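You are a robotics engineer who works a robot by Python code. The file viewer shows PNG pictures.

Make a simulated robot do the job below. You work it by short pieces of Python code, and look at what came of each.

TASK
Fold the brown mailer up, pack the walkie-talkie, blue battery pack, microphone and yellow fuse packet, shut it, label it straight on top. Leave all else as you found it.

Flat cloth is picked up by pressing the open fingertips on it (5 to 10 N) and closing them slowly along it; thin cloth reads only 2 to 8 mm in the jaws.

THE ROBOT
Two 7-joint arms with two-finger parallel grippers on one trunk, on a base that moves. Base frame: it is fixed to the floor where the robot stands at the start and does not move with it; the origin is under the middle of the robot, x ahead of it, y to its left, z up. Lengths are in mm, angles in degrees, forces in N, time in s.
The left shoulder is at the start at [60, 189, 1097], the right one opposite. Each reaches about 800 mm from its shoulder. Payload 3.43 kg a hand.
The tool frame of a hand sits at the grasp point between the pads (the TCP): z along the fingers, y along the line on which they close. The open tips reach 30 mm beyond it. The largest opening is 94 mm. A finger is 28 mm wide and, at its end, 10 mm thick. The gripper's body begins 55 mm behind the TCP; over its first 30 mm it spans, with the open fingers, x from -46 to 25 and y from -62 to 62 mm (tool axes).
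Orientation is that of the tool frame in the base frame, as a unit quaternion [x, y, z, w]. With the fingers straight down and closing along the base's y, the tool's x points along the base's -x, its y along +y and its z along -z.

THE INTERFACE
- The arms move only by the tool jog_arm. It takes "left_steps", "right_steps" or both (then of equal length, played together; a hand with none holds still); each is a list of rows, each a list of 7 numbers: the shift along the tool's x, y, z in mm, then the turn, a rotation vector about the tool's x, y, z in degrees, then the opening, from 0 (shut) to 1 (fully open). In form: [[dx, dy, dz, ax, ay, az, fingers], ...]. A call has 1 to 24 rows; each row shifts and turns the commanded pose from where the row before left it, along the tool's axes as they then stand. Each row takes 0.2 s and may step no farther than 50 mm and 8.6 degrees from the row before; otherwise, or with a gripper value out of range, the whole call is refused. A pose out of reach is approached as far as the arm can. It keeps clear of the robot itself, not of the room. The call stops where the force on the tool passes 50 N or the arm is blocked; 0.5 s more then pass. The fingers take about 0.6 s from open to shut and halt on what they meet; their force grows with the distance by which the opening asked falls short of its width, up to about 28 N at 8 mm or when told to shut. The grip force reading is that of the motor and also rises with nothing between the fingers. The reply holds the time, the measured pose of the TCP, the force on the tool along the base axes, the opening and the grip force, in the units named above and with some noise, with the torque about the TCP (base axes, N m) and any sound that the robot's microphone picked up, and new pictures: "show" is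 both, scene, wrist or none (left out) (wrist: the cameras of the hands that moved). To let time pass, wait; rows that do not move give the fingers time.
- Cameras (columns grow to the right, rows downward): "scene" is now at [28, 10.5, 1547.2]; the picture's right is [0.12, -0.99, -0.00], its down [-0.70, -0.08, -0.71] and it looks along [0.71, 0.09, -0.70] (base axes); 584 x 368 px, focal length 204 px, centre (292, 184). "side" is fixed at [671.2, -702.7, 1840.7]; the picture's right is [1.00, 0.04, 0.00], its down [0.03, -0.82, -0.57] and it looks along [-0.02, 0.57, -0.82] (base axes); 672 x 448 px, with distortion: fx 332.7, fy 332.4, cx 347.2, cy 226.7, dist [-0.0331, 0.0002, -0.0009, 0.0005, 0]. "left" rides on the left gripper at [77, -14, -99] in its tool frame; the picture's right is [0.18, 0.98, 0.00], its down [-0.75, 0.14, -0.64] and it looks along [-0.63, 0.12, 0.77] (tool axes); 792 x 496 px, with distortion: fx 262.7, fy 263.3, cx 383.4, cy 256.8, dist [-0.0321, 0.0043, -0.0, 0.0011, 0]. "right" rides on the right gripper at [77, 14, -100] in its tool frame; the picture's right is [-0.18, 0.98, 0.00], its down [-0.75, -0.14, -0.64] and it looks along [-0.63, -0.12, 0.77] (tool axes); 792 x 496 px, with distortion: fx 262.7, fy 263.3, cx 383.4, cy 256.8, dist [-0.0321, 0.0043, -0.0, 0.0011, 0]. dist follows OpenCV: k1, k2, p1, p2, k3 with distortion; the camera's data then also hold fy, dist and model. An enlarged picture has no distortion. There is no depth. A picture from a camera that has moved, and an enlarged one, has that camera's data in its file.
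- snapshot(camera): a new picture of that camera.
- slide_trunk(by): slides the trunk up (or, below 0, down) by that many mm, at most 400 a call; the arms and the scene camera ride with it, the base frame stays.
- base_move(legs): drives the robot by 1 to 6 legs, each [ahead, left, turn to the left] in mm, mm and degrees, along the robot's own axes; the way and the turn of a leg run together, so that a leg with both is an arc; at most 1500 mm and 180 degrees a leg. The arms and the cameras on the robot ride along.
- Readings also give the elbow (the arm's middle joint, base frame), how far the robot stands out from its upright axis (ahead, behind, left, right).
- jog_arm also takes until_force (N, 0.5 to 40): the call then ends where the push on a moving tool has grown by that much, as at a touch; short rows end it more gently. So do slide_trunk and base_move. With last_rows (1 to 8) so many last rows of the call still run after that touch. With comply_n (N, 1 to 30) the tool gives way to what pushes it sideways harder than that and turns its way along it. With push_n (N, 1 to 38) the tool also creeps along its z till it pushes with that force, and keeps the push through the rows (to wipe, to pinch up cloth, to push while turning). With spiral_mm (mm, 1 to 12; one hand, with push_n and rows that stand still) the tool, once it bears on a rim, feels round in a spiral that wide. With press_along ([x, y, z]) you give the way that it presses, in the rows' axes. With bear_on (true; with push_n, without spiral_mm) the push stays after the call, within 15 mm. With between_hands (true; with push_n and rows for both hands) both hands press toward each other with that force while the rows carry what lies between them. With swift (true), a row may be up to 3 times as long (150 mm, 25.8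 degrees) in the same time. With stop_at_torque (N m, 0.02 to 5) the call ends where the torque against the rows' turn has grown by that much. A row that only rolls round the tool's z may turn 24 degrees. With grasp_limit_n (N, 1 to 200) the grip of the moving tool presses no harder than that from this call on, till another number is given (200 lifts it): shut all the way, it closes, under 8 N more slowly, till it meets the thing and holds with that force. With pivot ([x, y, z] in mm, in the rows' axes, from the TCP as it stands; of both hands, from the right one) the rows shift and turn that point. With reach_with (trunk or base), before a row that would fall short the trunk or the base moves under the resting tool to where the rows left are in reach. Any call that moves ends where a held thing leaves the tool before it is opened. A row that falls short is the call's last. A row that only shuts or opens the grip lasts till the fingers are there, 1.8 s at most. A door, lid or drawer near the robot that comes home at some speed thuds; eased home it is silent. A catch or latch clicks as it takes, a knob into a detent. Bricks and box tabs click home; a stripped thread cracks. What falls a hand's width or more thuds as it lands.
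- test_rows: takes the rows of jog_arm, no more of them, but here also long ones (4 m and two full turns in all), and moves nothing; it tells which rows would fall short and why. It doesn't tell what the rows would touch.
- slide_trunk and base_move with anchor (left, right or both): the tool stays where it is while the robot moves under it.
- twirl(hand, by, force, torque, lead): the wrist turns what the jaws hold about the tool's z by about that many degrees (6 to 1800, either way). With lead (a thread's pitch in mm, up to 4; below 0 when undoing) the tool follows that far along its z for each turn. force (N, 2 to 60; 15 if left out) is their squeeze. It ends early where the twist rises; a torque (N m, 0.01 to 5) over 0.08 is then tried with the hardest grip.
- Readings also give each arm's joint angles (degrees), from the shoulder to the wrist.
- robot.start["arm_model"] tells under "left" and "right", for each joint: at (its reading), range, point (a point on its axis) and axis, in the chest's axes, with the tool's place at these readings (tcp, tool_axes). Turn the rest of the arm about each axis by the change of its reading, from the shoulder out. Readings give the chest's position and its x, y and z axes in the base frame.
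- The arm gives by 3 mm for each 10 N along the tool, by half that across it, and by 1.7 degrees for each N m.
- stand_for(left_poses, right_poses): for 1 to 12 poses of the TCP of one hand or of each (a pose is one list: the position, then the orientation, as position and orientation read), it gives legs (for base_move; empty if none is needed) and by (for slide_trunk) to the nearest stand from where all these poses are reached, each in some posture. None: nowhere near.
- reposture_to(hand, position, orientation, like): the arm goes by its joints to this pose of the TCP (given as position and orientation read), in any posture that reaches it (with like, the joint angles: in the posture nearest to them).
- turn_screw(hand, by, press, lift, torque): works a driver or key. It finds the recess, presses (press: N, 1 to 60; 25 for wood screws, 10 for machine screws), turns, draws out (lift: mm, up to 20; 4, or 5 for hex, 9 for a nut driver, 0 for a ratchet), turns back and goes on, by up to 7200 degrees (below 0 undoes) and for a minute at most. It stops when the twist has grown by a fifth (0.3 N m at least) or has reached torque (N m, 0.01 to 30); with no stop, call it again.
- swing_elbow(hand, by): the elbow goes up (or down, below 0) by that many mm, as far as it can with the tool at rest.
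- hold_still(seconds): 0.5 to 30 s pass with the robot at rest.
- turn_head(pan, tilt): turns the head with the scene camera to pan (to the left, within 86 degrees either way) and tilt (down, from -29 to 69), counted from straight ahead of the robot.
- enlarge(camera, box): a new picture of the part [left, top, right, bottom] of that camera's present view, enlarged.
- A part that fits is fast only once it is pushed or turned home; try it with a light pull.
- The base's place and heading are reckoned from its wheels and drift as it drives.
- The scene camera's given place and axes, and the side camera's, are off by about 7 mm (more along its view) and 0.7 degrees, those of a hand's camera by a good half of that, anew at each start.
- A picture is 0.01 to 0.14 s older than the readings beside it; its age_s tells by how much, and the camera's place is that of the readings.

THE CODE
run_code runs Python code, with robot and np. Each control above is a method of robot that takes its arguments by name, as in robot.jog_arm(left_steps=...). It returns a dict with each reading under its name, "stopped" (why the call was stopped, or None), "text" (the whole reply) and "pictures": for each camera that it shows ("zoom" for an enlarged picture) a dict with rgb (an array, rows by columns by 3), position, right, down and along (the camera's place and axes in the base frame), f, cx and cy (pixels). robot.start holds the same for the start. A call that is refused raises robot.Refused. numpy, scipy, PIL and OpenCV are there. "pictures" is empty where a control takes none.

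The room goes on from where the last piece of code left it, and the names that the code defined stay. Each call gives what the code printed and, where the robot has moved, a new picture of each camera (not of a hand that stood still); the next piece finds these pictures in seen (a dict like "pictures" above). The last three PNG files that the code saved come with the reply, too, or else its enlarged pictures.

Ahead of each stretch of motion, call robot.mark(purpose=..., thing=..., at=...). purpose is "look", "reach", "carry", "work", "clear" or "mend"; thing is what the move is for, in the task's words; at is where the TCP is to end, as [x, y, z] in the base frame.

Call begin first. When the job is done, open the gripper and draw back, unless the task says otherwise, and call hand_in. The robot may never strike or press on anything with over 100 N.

Request:
begin()

```text
The code runs in /workdir/runs/start0.
t: 0.0
left_position: [212.5, 401.9, 1027.8]
left_orientation: [0.0, 1.0, -0.001, 0.0]
left_contact_force: [-0.9, -0.1, 0.6]
left_ft_torque: [0.0, 0.04, 0.01]
left_gripper_width: 94.1
left_finger_force: 0.0
left_joint angles: [54.7, 2.2, 2.7, 132.8, 0.0, 42.3, -54.7]
left_elbow: [90.9, 231.5, 1409.3]
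right_position: [365.6, -374.5, 982.0]
right_orientation: [0.0, 1.0, -0.001, 0.0]
right_contact_force: [0.2, 0.2, 0.4]
right_ft_torque: [0.0, -0.02, 0.02]
right_gripper_width: 94.2
right_finger_force: 0.0
right_joint angles: [31.3, 19.1, 8.3, 112.3, 0.0, 40.3, -31.3]
right_elbow: [195.4, -266.1, 1372.7]
trunk travel left (down, up): [-669.0, 321.0]
robot x, y, heading: [0.5, -2.3, -0.3]
stands out: [420.0, 230.0, 465.0, 436.0]
chest position: [-0.4, 0.1, 1096.7]
chest axes: [[1.0, 0.0, -0.0007], [0.0, 1.0, 0.0], [0.0007, 0.0, 1.0]]
head pan, tilt: [6.9, 44.5]
at 0 s; pictures: scene, right, left, side
```

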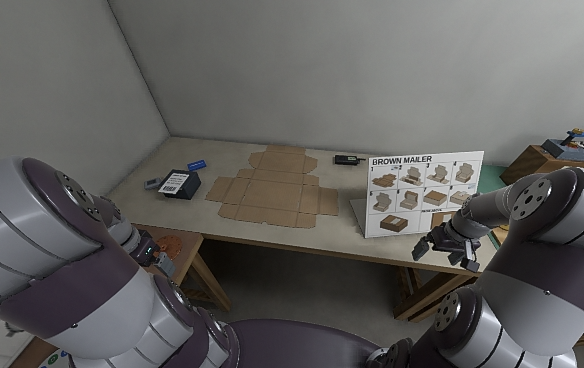

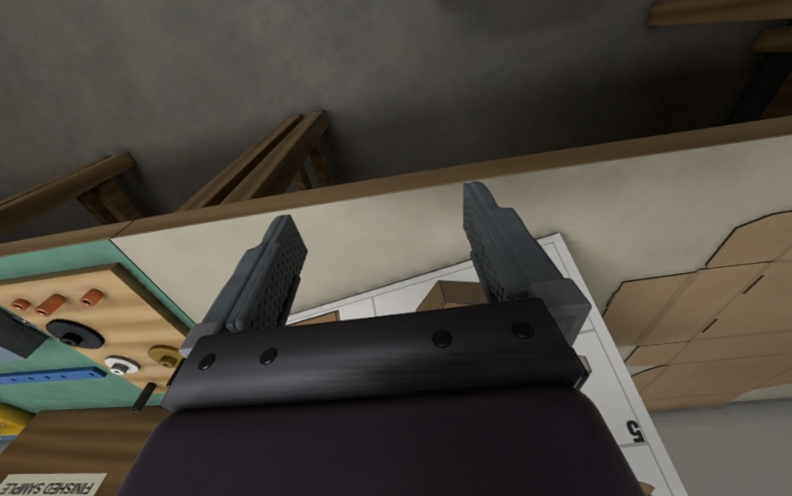

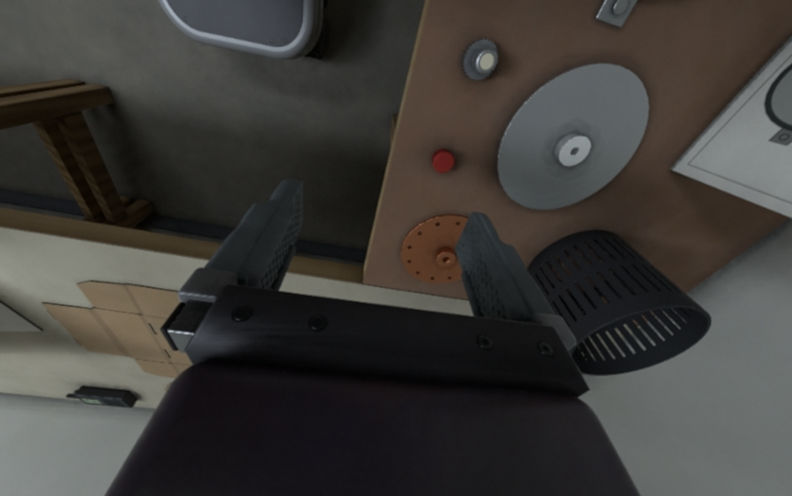

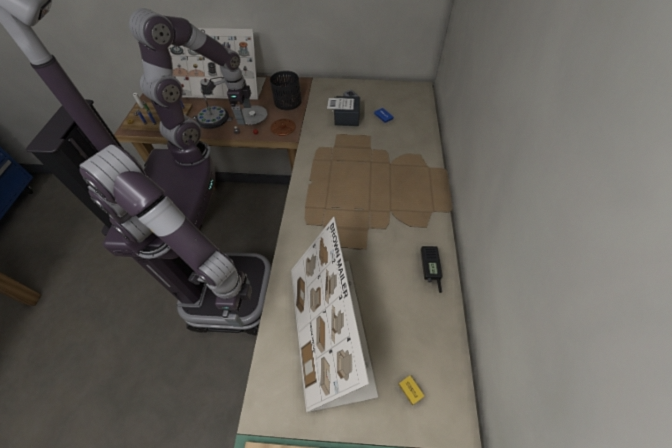

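```python
from PIL import Image
import cv2
def save(p,name,scale=1):
    im=Image.fromarray(p['rgb'])
    if scale!=1: im=im.resize((int(im.width*scale),int(im.height*scale)),Image.LANCZOS)
    im.save(name)
r=robot.enlarge(camera='scene',box=[355,140,495,245])
print(r['text']); z1=r['pictures']['zoom']; save(z1,'z1.png'); print(z1['rgb'].shape, {k:v for k,v in z1.items() if k!='rgb'})
r=robot.enlarge(camera='scene',box=[195,135,350,235]); z2=r['pictures']['zoom']; save(z2,'z2.png')
r=robot.enlarge(camera='scene',box=[135,145,225,210]); z3=r['pictures']['zoom']; save(z3,'z3.png')
print(robot.start.keys()); print(robot.start['arm_model'])
```

```text
3.50 times; it has an f, cx and cy of its own
(368, 584, 3) {'position': array([  28. ,   10.5, 1547.2]), 'right': array([ 1.201e-01, -9.928e-01, -1.000e-04]), 'down': array([-0.6962, -0.0841, -0.7129]), 'along': array([ 0.7077,  0.0857, -0.7013]), 'f': 714.2, 'cx': -174.1, 'cy': 154.2, 'age_s': 0.086}
dict_keys(['stopped', 'text', 't', 'left_position', 'left_orientation', 'left_contact_force', 'left_ft_torque', 'left_gripper_width', 'left_finger_force', 'left_joint angles', 'left_elbow', 'right_position', 'right_orientation', 'right_contact_force', 'right_ft_torque', 'right_gripper_width', 'right_finger_force', 'right_joint angles', 'right_elbow', 'trunk travel left (down, up)', 'robot x, y, heading', 'stands out', 'chest position', 'chest axes', 'head pan, tilt', 'pictures', 'arm_model'])
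{'left': {'at': [54.66, 2.2, 2.73, 132.77, 0.01, 42.28, -54.67], 'range': [[-129.0, 129.0], [-18.0, 155.0], [-26.0, 95.0], [2.0, 147.0], [-164.0, 164.0], [-115.0, 55.0], [-172.0, 172.0]], 'point': [[59.3, 188.9, -99.6], [59.2, 188.9, 0.4], [62.6, 193.8, 159.1], [90.4, 233.2, 314.3], [139.0, 301.6, 273.7], [210.6, 402.6, 137.7], [210.7, 402.6, 67.7]], 'axis': [[-0.0007, 0.0, 1.0], [-0.8158, 0.5784, -0.0006], [-0.8158, 0.5784, -0.0006], [-0.8158, 0.5784, -0.0006], [-0.3898, -0.549, 0.7394], [-0.8158, 0.5783, -0.0007], [-0.001, -0.0002, 1.0]], 'slides': [False, False, False, False, False, False, False], 'tcp': [210.9, 402.6, -67.3], 'tool_axes': [[-1.0, -0.0001, -0.001], [-0.0001, 1.0, 0.0002], [0.001, 0.0002, -1.0]]}, 'right': {'at': [31.28, 19.1, 8.3, 112.27, -0.01, 40.33, -31.28], 'range': [[-129.0, 129.0], [-18.0, 155.0], [-26.0, 95.0], [2.0, 147.0], [-164.0, 164.0], [-115.0, 55.0], [-172.0, 172.0]], 'point': [[59.3, -188.8, -99.6], [59.2, -188.8, 0.4], [103.5, -215.8, 150.5], [192.2, -269.7, 275.6], [262.7, -312.5, 232.1], [364.5, -374.3, 92.0], [364.5, -374.3, 22.0]], 'axis': [[0.0007, 0.0, -1.0], [0.5193, 0.8546, 0.0003], [0.5193, 0.8546, 0.0003], [0.5193, 0.8546, 0.0003], [0.5537, -0.3361, -0.7619], [0.5192, 0.8547, 0.0002], [0.0006, -0.0001, -1.0]], 'slides': [False, False, False, False, False, False, False], 'tcp': [364.6, -374.3, -113.0], 'tool_axes': [[-1.0, -0.0001, -0.0006], [-0.0001, 1.0, -0.0001], [0.0006, -0.0001, -1.0]]}}
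at 0 s; pictures: z1.png, z2.png, z3.png
```

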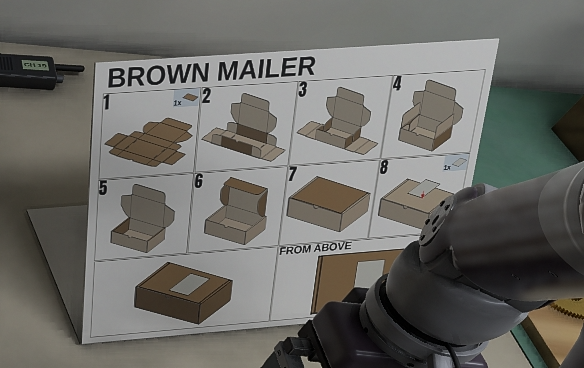

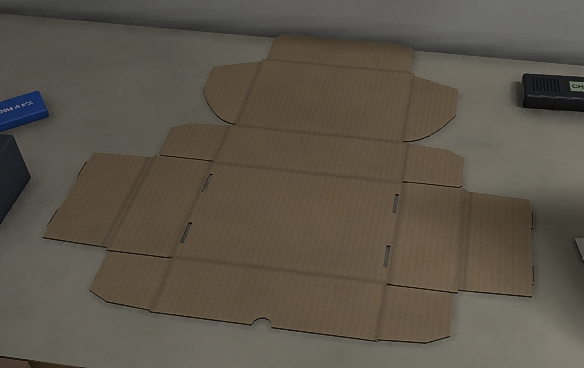

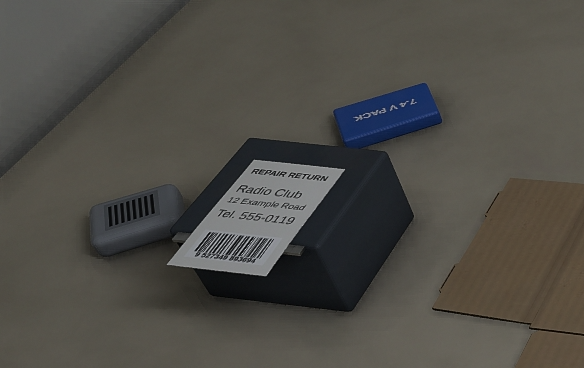

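```python
def zoom(cam,box,name=None,scale=1):
    r=robot.enlarge(camera=cam,box=box); z=r['pictures']['zoom']
    if name: save(z,name,scale)
    return z
zoom('scene',[368,160,428,192],'z1.png',2)
zoom('scene',[422,156,482,188],'z2.png',2)
zoom('scene',[365,183,425,215],'z3.png',2)
```

```text
at 0 s; pictures: z1.png, z2.png, z3.png
```

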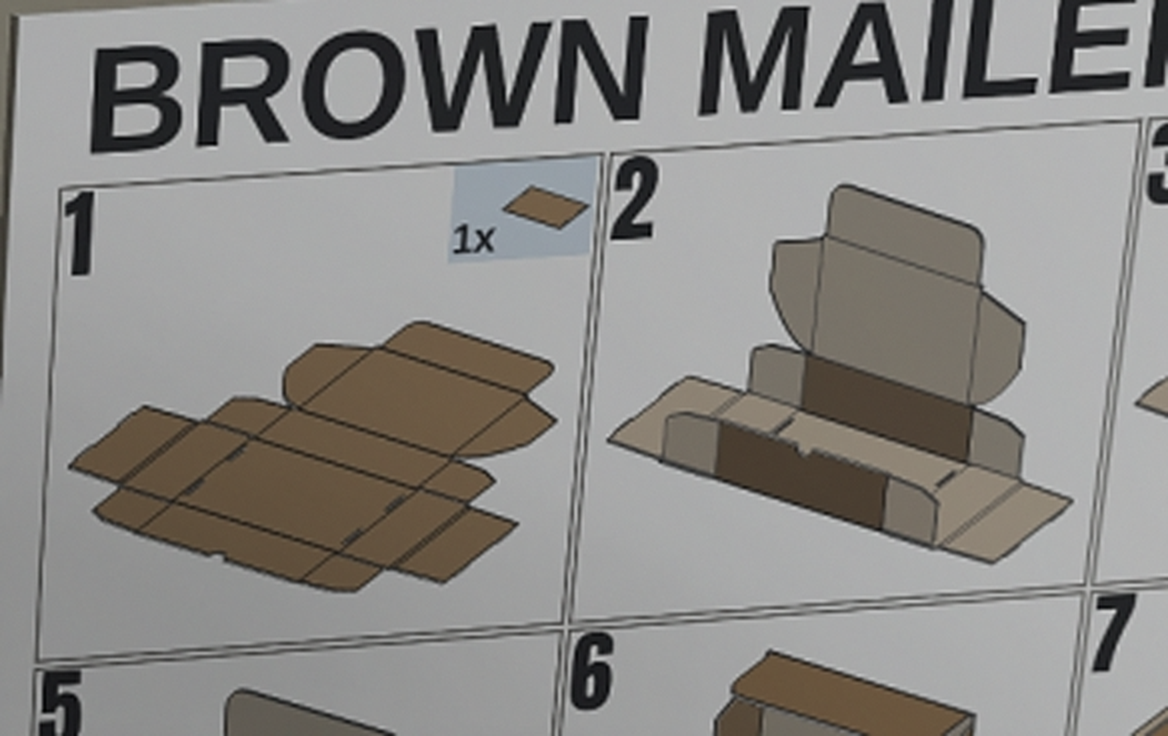

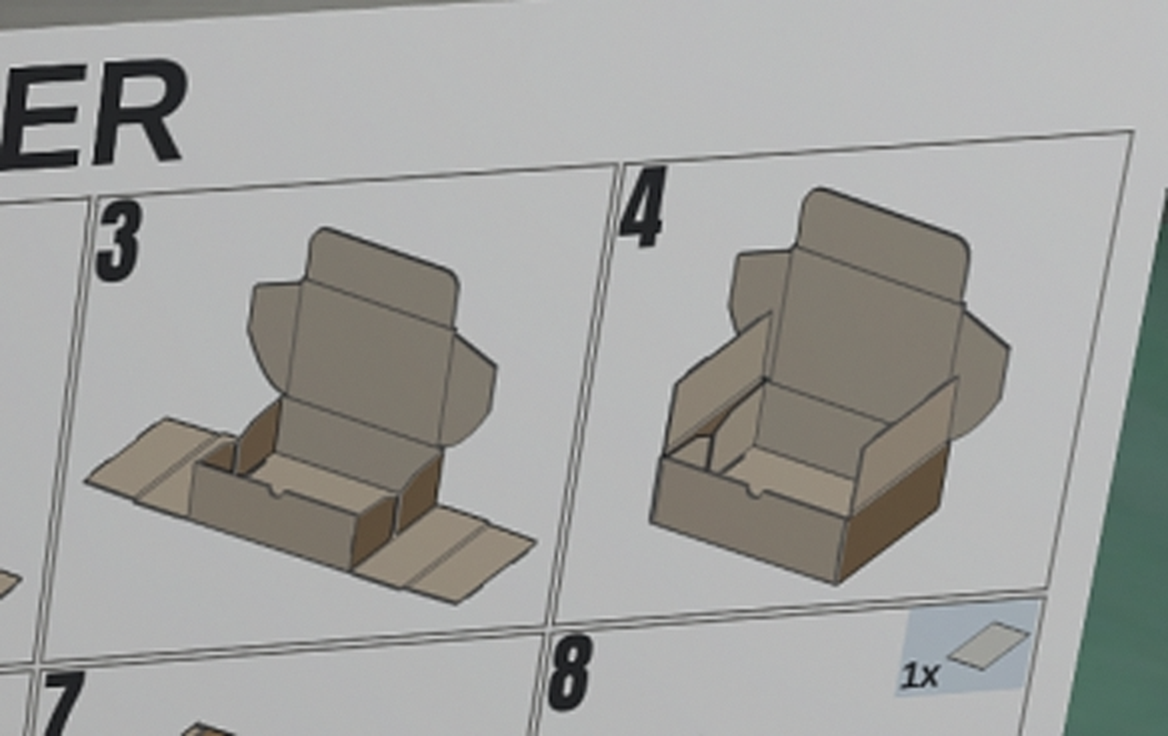

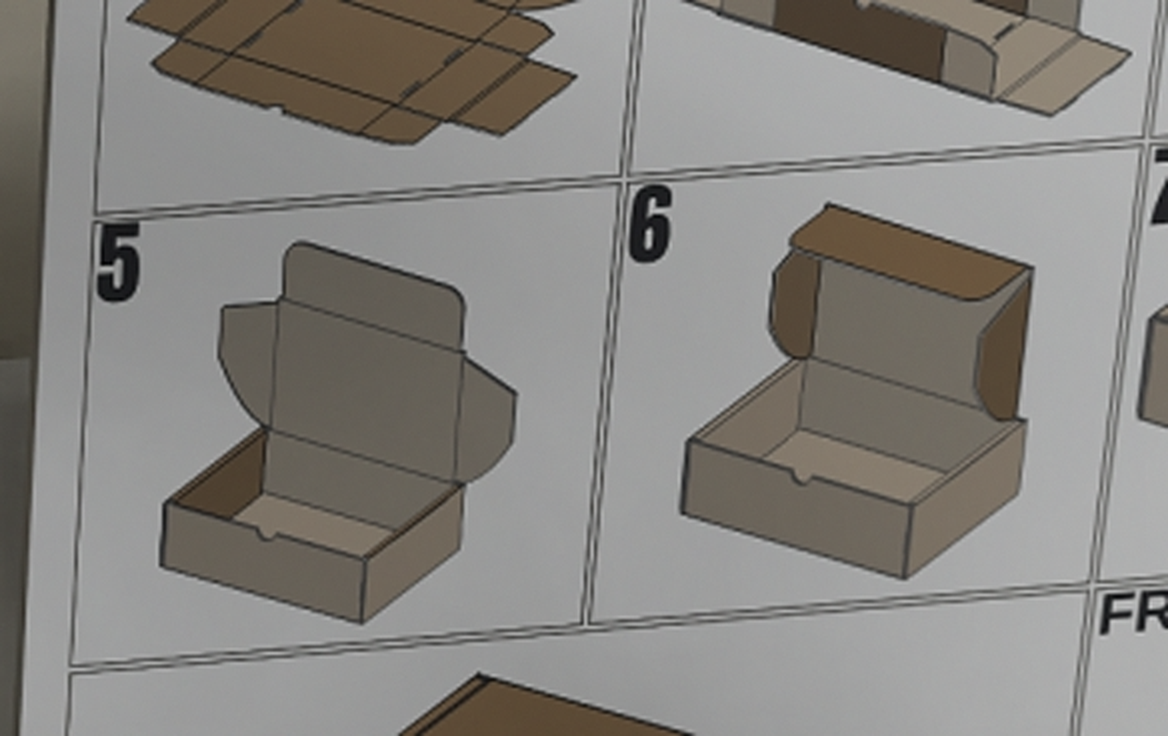

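```python
zoom('scene',[418,180,478,232],'z1.png',2)
zoom('scene',[365,205,425,240],'z2.png',2)
z=zoom('side',[280,300,390,420]); Image.fromarray(z['rgb']).rotate(70,expand=True,resample=Image.BICUBIC).save('z3.png')
```

```text
at 0 s; pictures: z1.png, z2.png, z3.png
```

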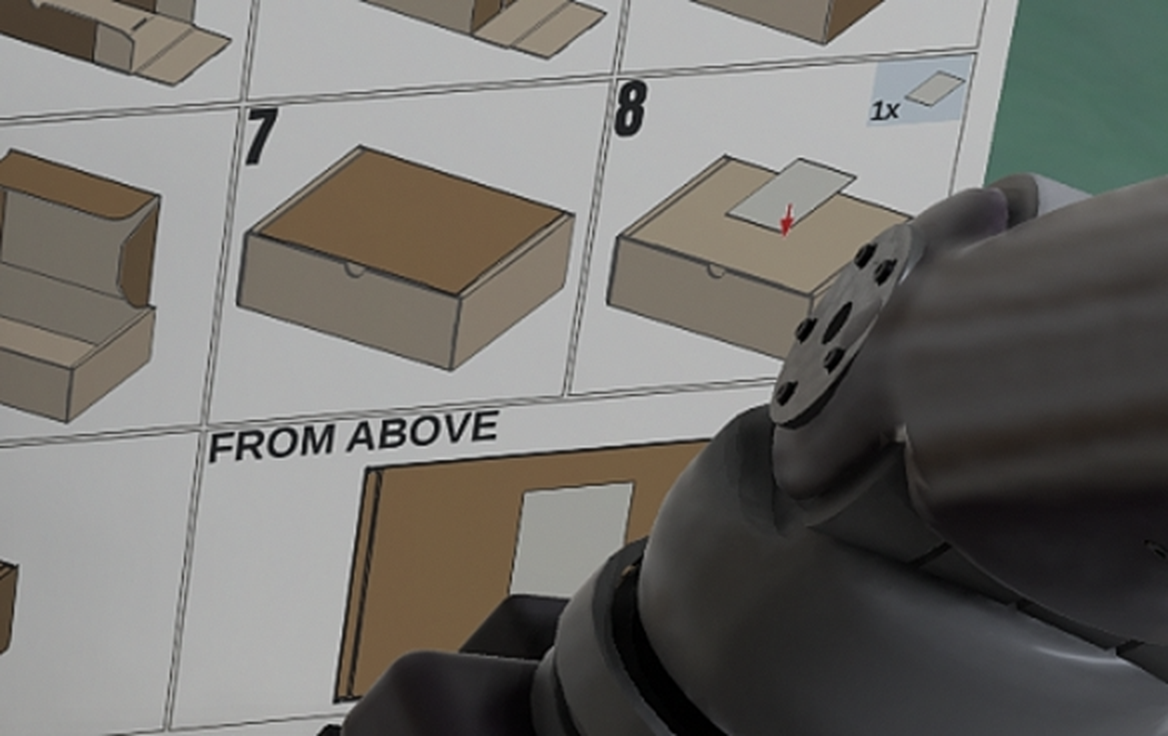

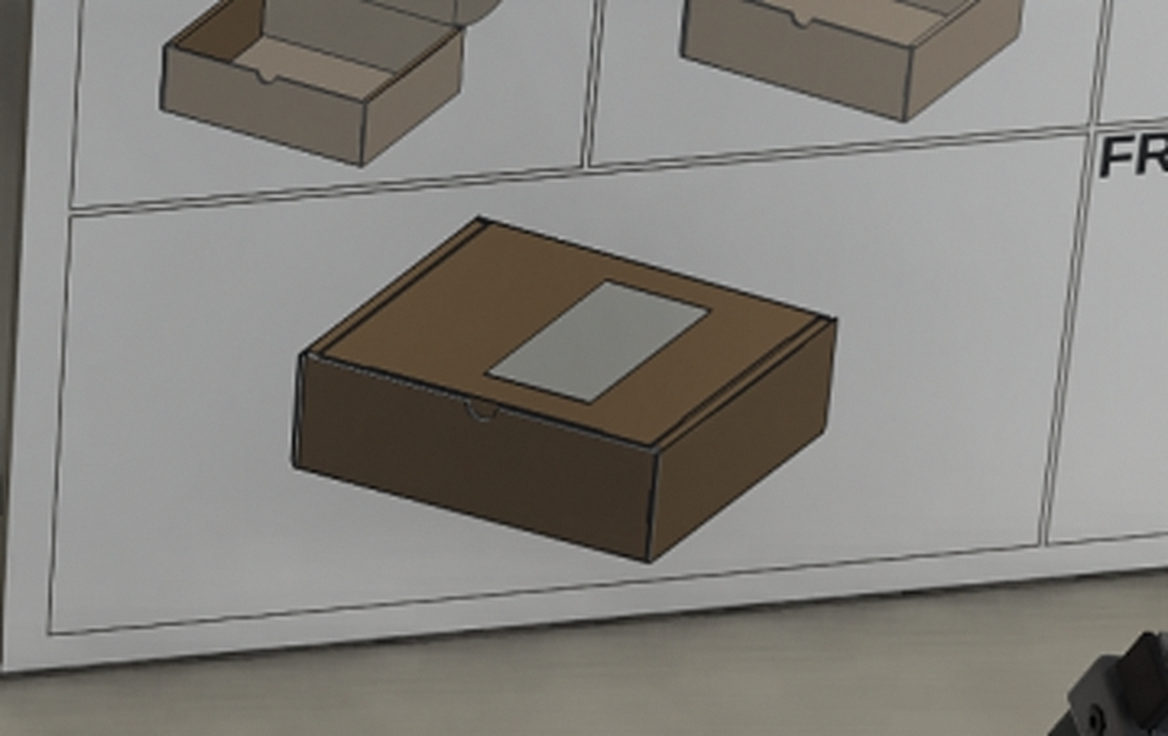

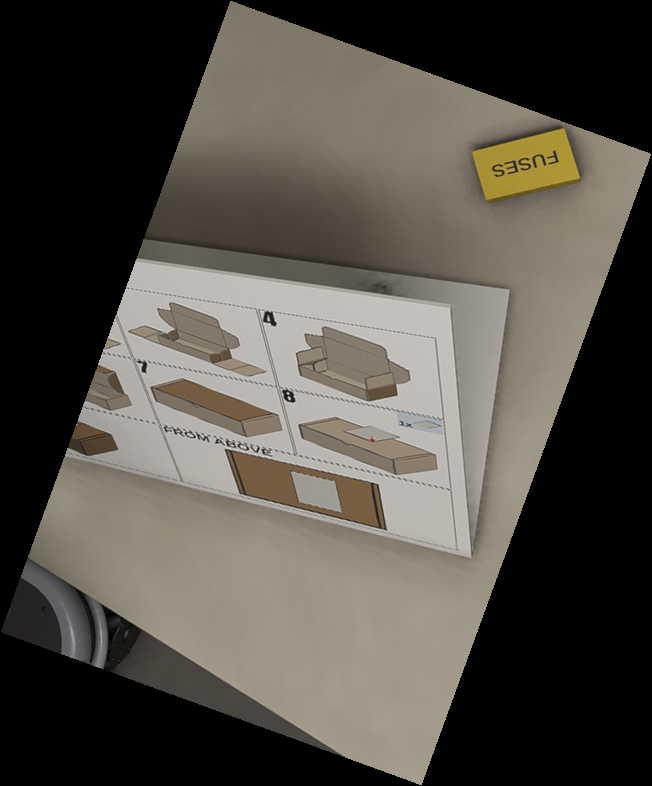

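```python
S1=zoom('side',[295,125,470,255],'z1.png',2)
S2=zoom('side',[315,80,405,135],'z2.png',2)
S3=zoom('side',[300,220,470,420],'z3.png',2)
for z in (S1,S2,S3): print(z['rgb'].shape,{k:v for k,v in z.items() if k!='rgb'})
```

```text
(448, 672, 3) {'position': array([ 671.2, -702.7, 1840.7]), 'right': array([0.9993, 0.0383, 0.    ]), 'down': array([ 0.0315, -0.8216, -0.5692]), 'along': array([-0.0218,  0.5688, -0.8222]), 'f': 1138.6, 'cx': 214.1, 'cy': 350.4, 'age_s': 0.096}
(448, 672, 3) {'position': array([ 671.2, -702.7, 1840.7]), 'right': array([0.9993, 0.0383, 0.    ]), 'down': array([ 0.0315, -0.8216, -0.5692]), 'along': array([-0.0218,  0.5688, -0.8222]), 'f': 2469.0, 'cx': 240.3, 'cy': 1113.3, 'age_s': 0.096}
(448, 672, 3) {'position': array([ 671.2, -702.7, 1840.7]), 'right': array([0.9993, 0.0383, 0.    ]), 'down': array([ 0.0315, -0.8216, -0.5692]), 'along': array([-0.0218,  0.5688, -0.8222]), 'f': 731.8, 'cx': 251.3, 'cy': 14.7, 'age_s': 0.096}
at 0 s; pictures: z1.png, z2.png, z3.png
```

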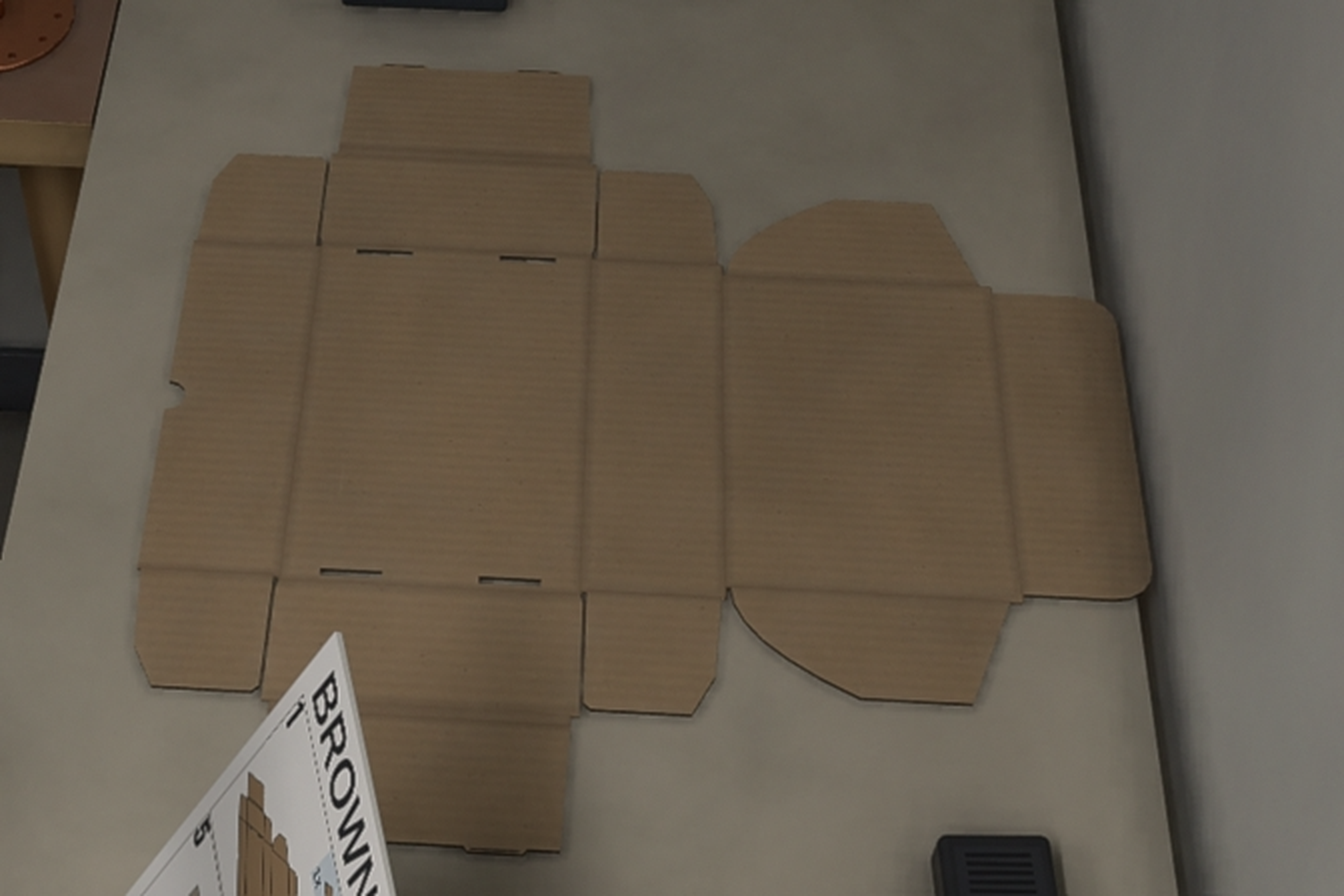

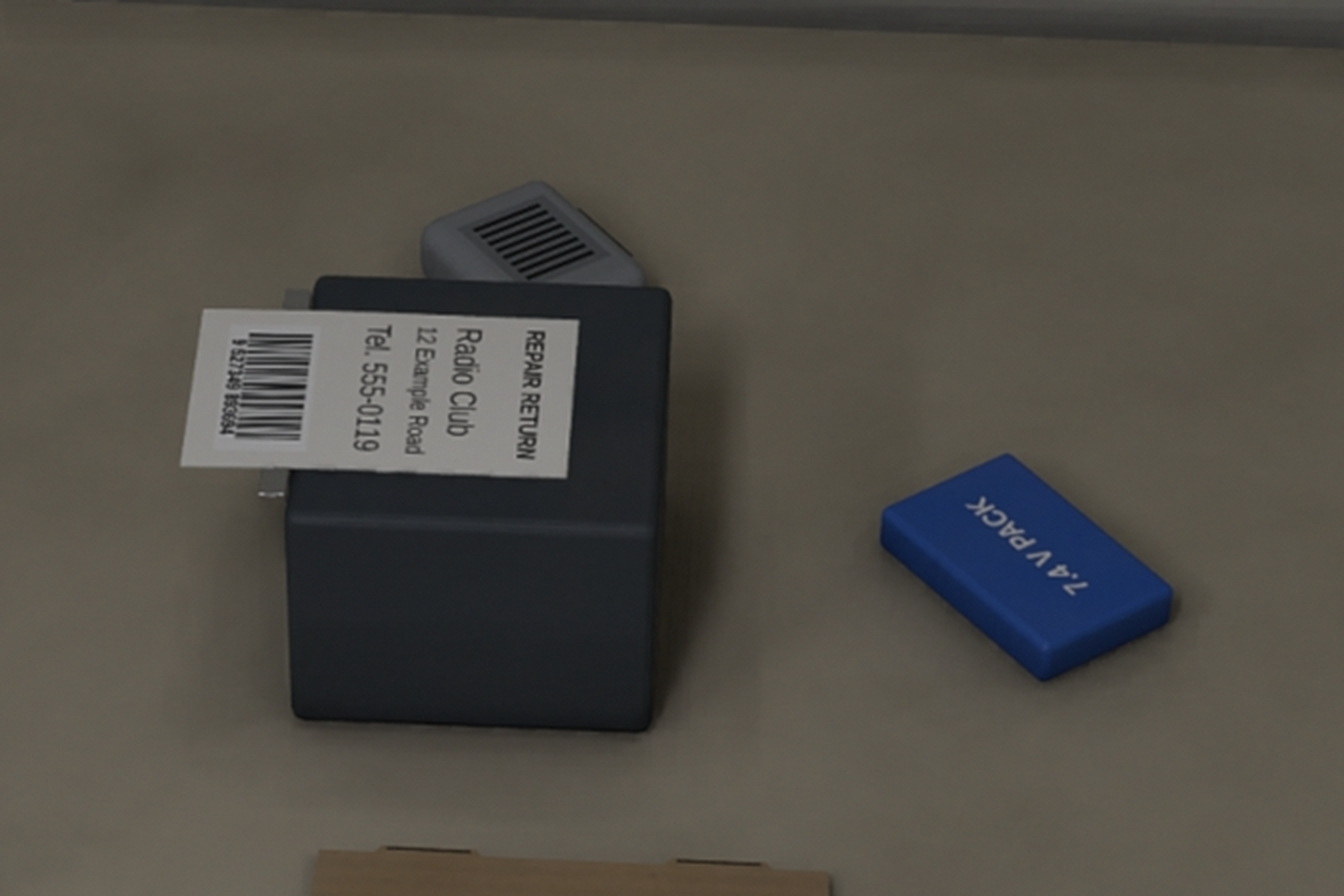

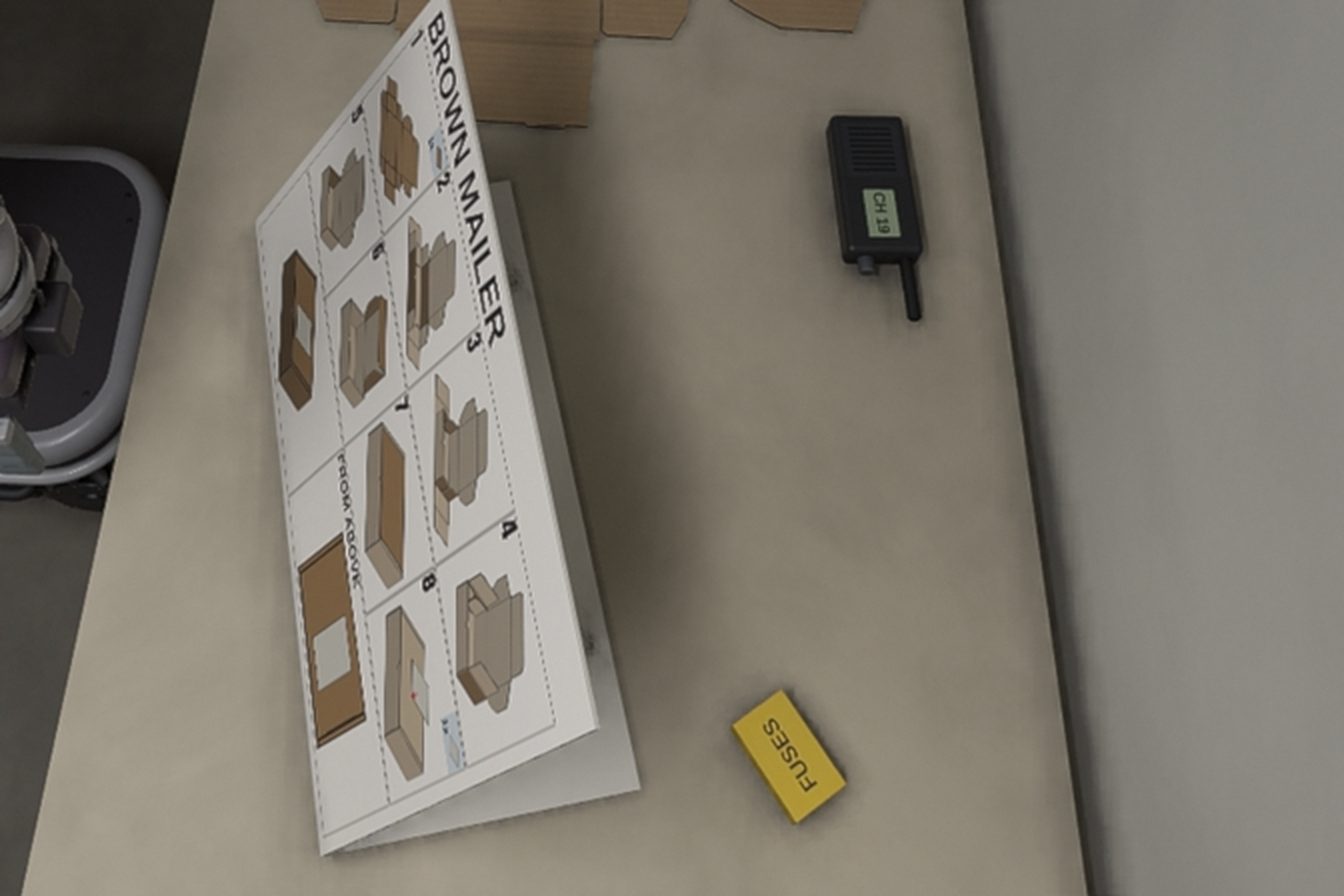

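```python
np.set_printoptions(precision=1,suppress=True,linewidth=160)
def ray(p,u,v,scale=1):
    u=u/scale; v=v/scale
    if 'dist' in p and p.get('dist') is not None:
        K=np.array([[p['f'],0,p['cx']],[0,p.get('fy',p['f']),p['cy']],[0,0,1.]])
        x,y=cv2.undistortPoints(np.array([[[u,v]]],float),K,np.array(p['dist'],float))[0,0]
    else:
        x=(u-p['cx'])/p['f']; y=(v-p['cy'])/p['f']
    d=x*np.array(p['right'])+y*np.array(p['down'])+np.array(p['along'])
    return np.array(p['position'],float),d/np.linalg.norm(d)
def tri(*rays):
    A=np.zeros((3,3));b=np.zeros(3)
    for o,d in rays:
        M=np.eye(3)-np.outer(d,d);A+=M;b+=M@o
    x=np.linalg.solve(A,b)
    return x,[round(float(np.linalg.norm(np.cross(x-o,d))),1) for o,d in rays]
def onz(p,u,v,z,scale=1):
    o,d=ray(p,u,v,scale); return o+d*(z-o[2])/d[2]
def proj(p,X):
    X=np.atleast_2d(X)-np.array(p['position']); 
    c=np.stack([X@np.array(p['right']),X@np.array(p['down']),X@np.array(p['along'])],1)
    x=c[:,0]/c[:,2];y=c[:,1]/c[:,2]
    if 'dist' in p and p.get('dist') is not None:
        k1,k2,p1,p2,k3=p['dist'];r2=x*x+y*y;f=1+k1*r2+k2*r2*r2+k3*r2**3
        x,y=x*f+2*p1*x*y+p2*(r2+2*x*x),y*f+p1*(r2+2*y*y)+2*p2*x*y
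    return np.stack([p['cx']+p['f']*x,p['cy']+p.get('fy',p['f'])*y],1)
pairs=[((172,258),(319,245)),((387,284),(275,577)),((214,162),(594,258)),((404,182),(584,593)),((44,237),(353,66)),((92,153),(590,76)),((530,199),(560,852)),((90,291),(238,154)),((427,343),(152,686)),((211,66),(933,205)),((458,89),(974,703)),((263,60),(992,288)),((414,73),(1023,601))]
for a,b in pairs: print(tri(ray(z2,*a),ray(S1,*b,2)))
print(robot.start['pictures']['side'].keys())
```

```text
(array([565.2, 305.4, 861.6]), [2.4, 2.4])
(array([557.5,  49.7, 862.2]), [2.9, 2.9])
(array([731.7, 299. , 863. ]), [2.5, 2.5])
(array([724.9,  44.1, 863. ]), [3.2, 3.2])
(array([576.9, 468.1, 863. ]), [2.0, 2.0])
(array([730.4, 468. , 860.7]), [1.3, 1.3])
(array([ 713. , -117.8,  862.7]), [2.6, 2.6])
(array([508.8, 384.8, 859.8]), [3.0, 3.0])
(array([496.5,  -3.8, 838. ]), [1.3, 1.3])
(array([941.9, 358.7, 860.8]), [0.2, 0.2])
(array([928.2, -20.1, 864.3]), [2.2, 2.2])
(array([969.3, 284.3, 861.7]), [2.4, 2.4])
(array([961.1,  47.9, 863.7]), [2.5, 2.5])
dict_keys(['position', 'right', 'down', 'along', 'f', 'cx', 'cy', 'fy', 'dist', 'model', 'age_s', 'rgb'])
at 0 s; pictures: none, as the robot has not moved
```

```python
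def ortho(p,x0,x1,y0,y1,z,s=2,grid=50,name=None):
    # picture: up=+x, left=+y
    W=int((y1-y0)*s);H=int((x1-x0)*s)
    jj,ii=np.meshgrid(np.arange(W),np.arange(H))
    X=np.stack([x1-ii/s,y1-jj/s,np.full(ii.shape,z)],-1).reshape(-1,3)
    uv=proj(p,X).reshape(H,W,2).astype(np.float32)
    im=cv2.remap(p['rgb'],uv[...,0]-0.5,uv[...,1]-0.5,cv2.INTER_CUBIC)
    im=np.clip(im.astype(float)*1.6,0,255).astype(np.uint8).copy()
    if grid:
        for x in range(int(np.ceil(x0/grid))*grid,int(x1)+1,grid):
            i=int((x1-x)*s); cv2.line(im,(0,i),(12,i),(255,255,0),1); cv2.putText(im,str(x),(14,i+4),0,0.4,(255,255,0),1)
            for y in range(int(np.ceil(y0/grid))*grid,int(y1)+1,grid):
                j=int((y1-y)*s); cv2.drawMarker(im,(j,i),(0,255,255),cv2.MARKER_CROSS,5,1)
        for y in range(int(np.ceil(y0/grid))*grid,int(y1)+1,grid):
            j=int((y1-y)*s); cv2.line(im,(j,0),(j,12),(255,255,0),1); cv2.putText(im,str(y),(j-12,24),0,0.4,(255,255,0),1)
    if name: Image.fromarray(im).save(name)
    return im
ortho(S1,450,1080,-160,500,862,name='z1.png');
ortho(z2,450,1080,-160,500,862,name='z2.png');
ortho(robot.start['pictures']['side'],300,1150,-800,850,860,s=0.8,grid=100,name='z3.png');
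```

```text
at 0 s; pictures: z1.png, z2.png, z3.png
```

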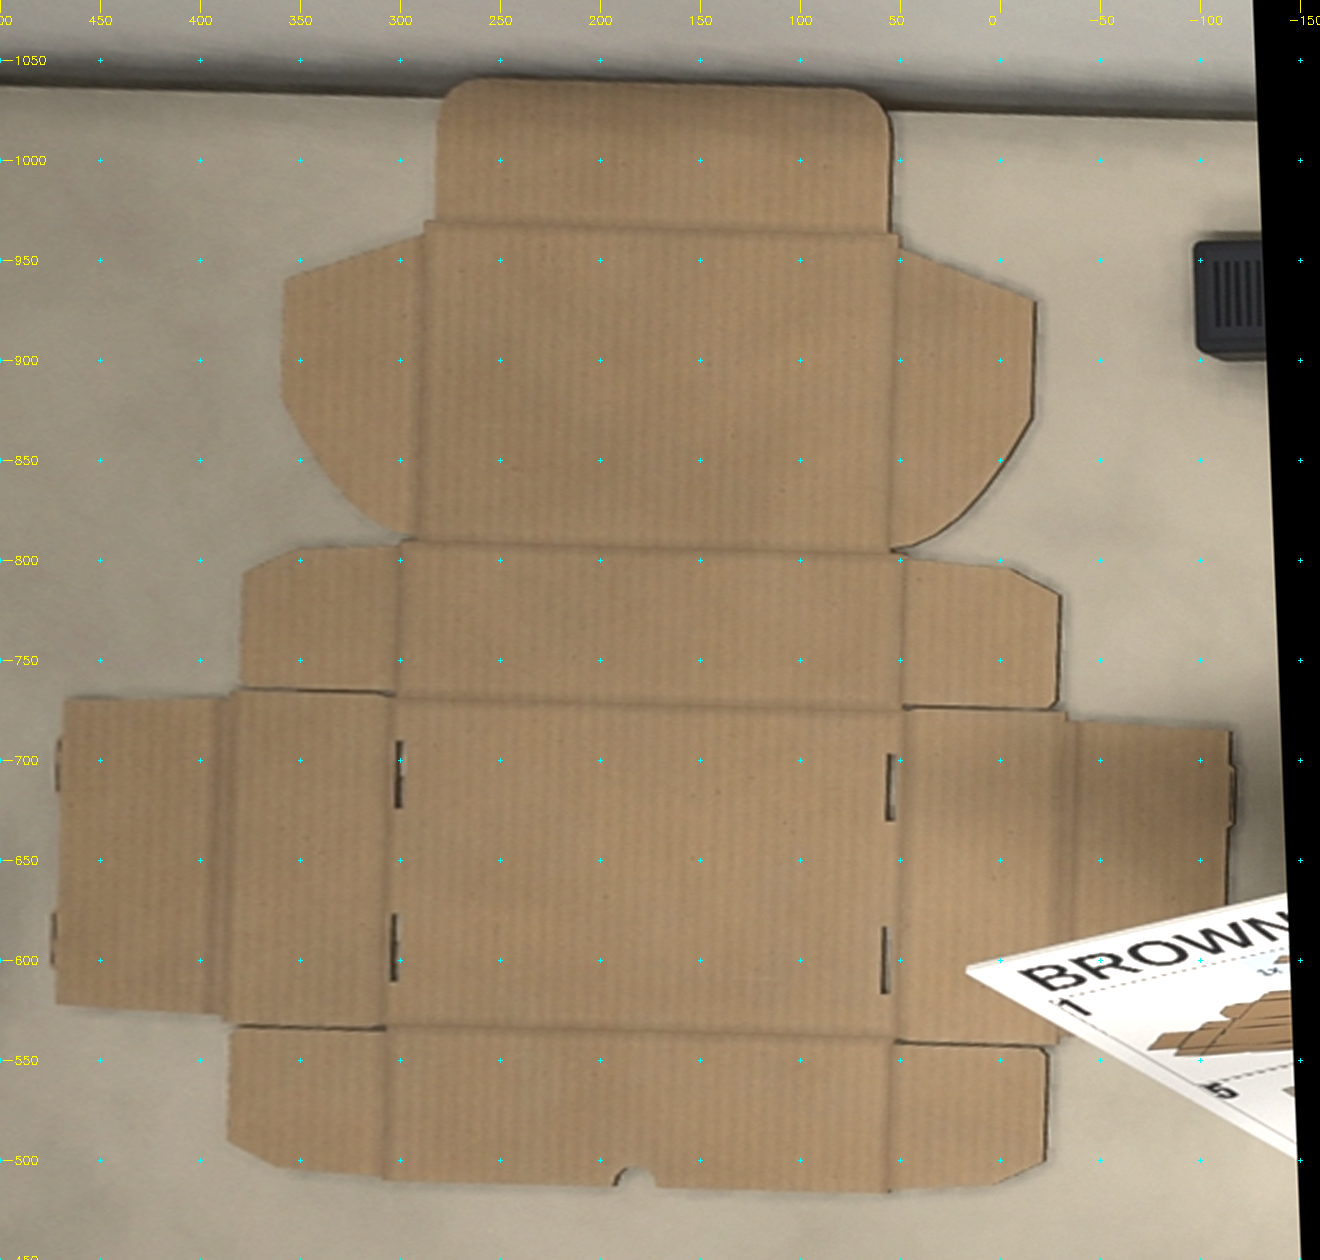

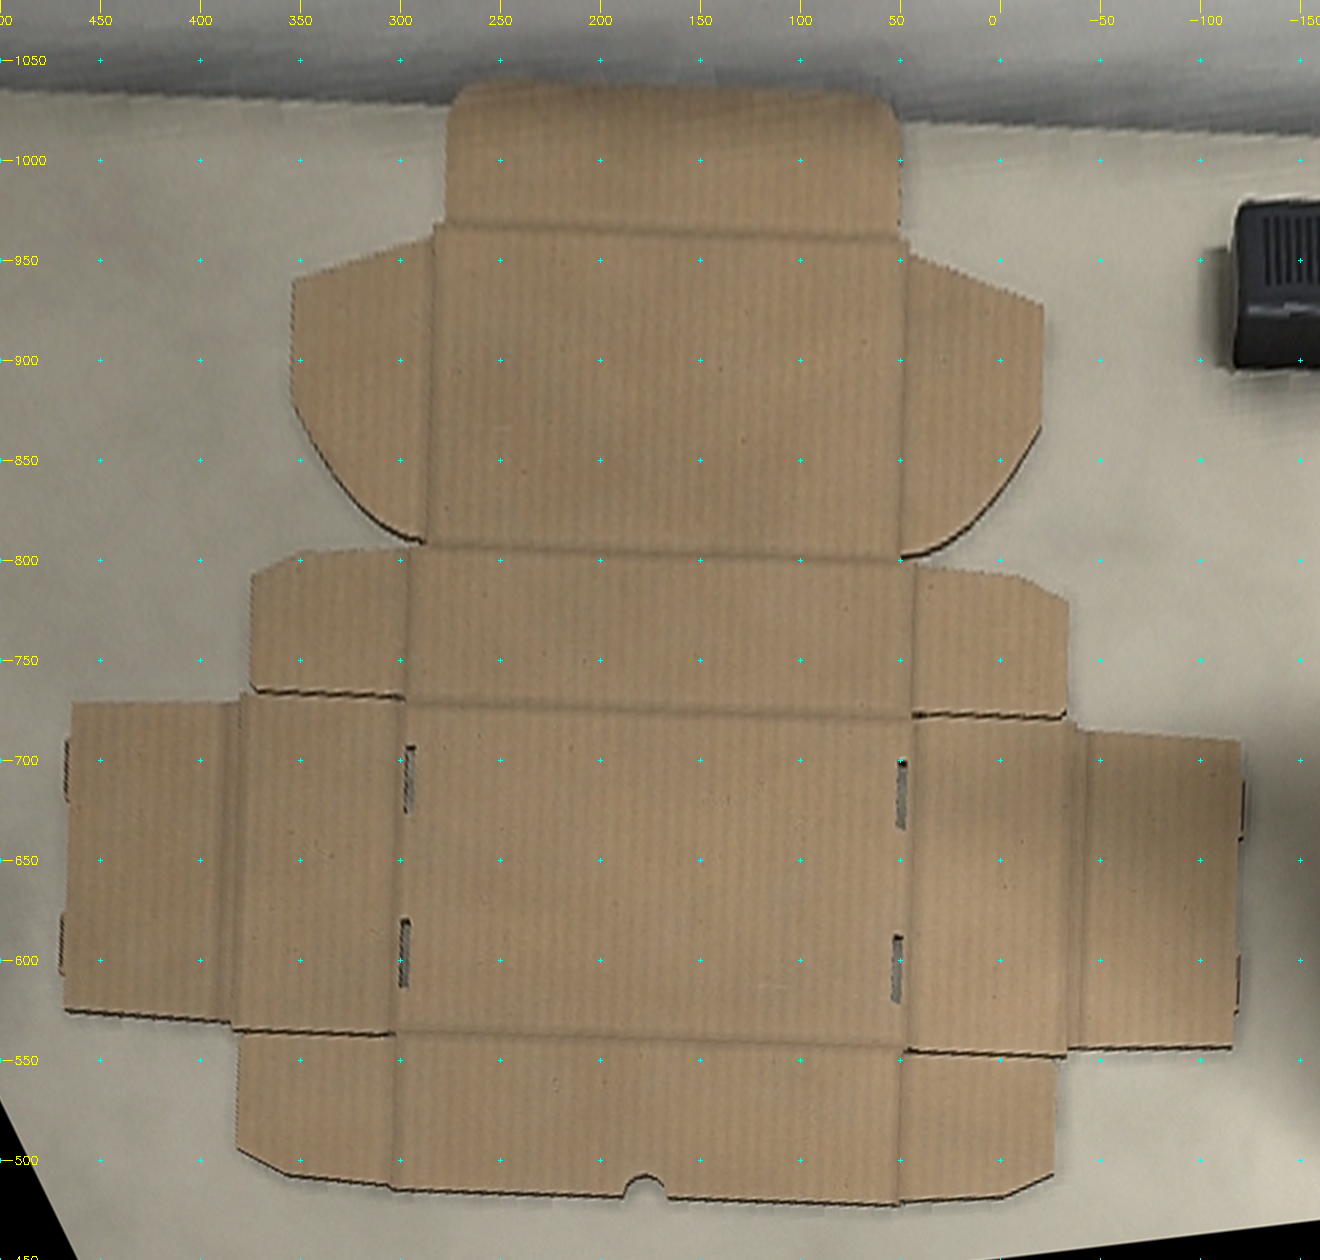

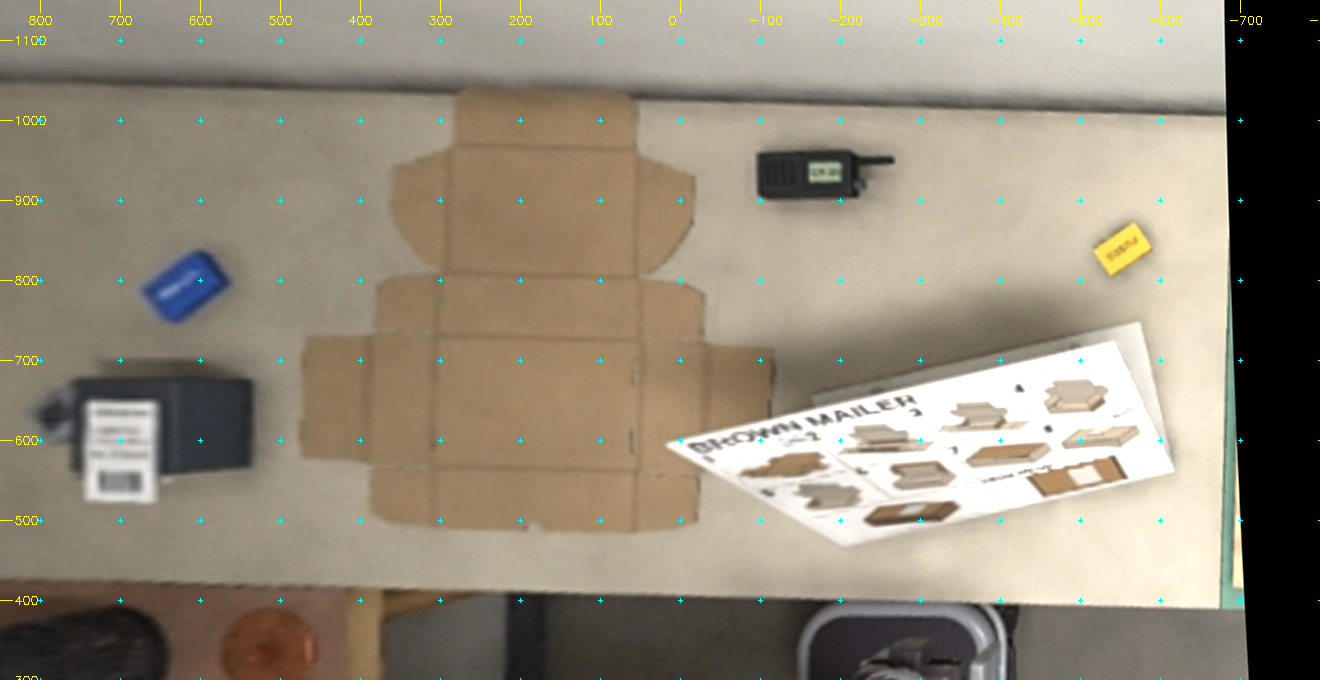

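```python
G1=zoom('side',[170,230,290,340],'z1.png',1.5)
G2=zoom('scene',[405,205,505,280],'z2.png',2)
G3=zoom('right',[180,160,620,430],'z3.png',1.5)
```

```text
at 0 s; pictures: z1.png, z2.png, z3.png
```

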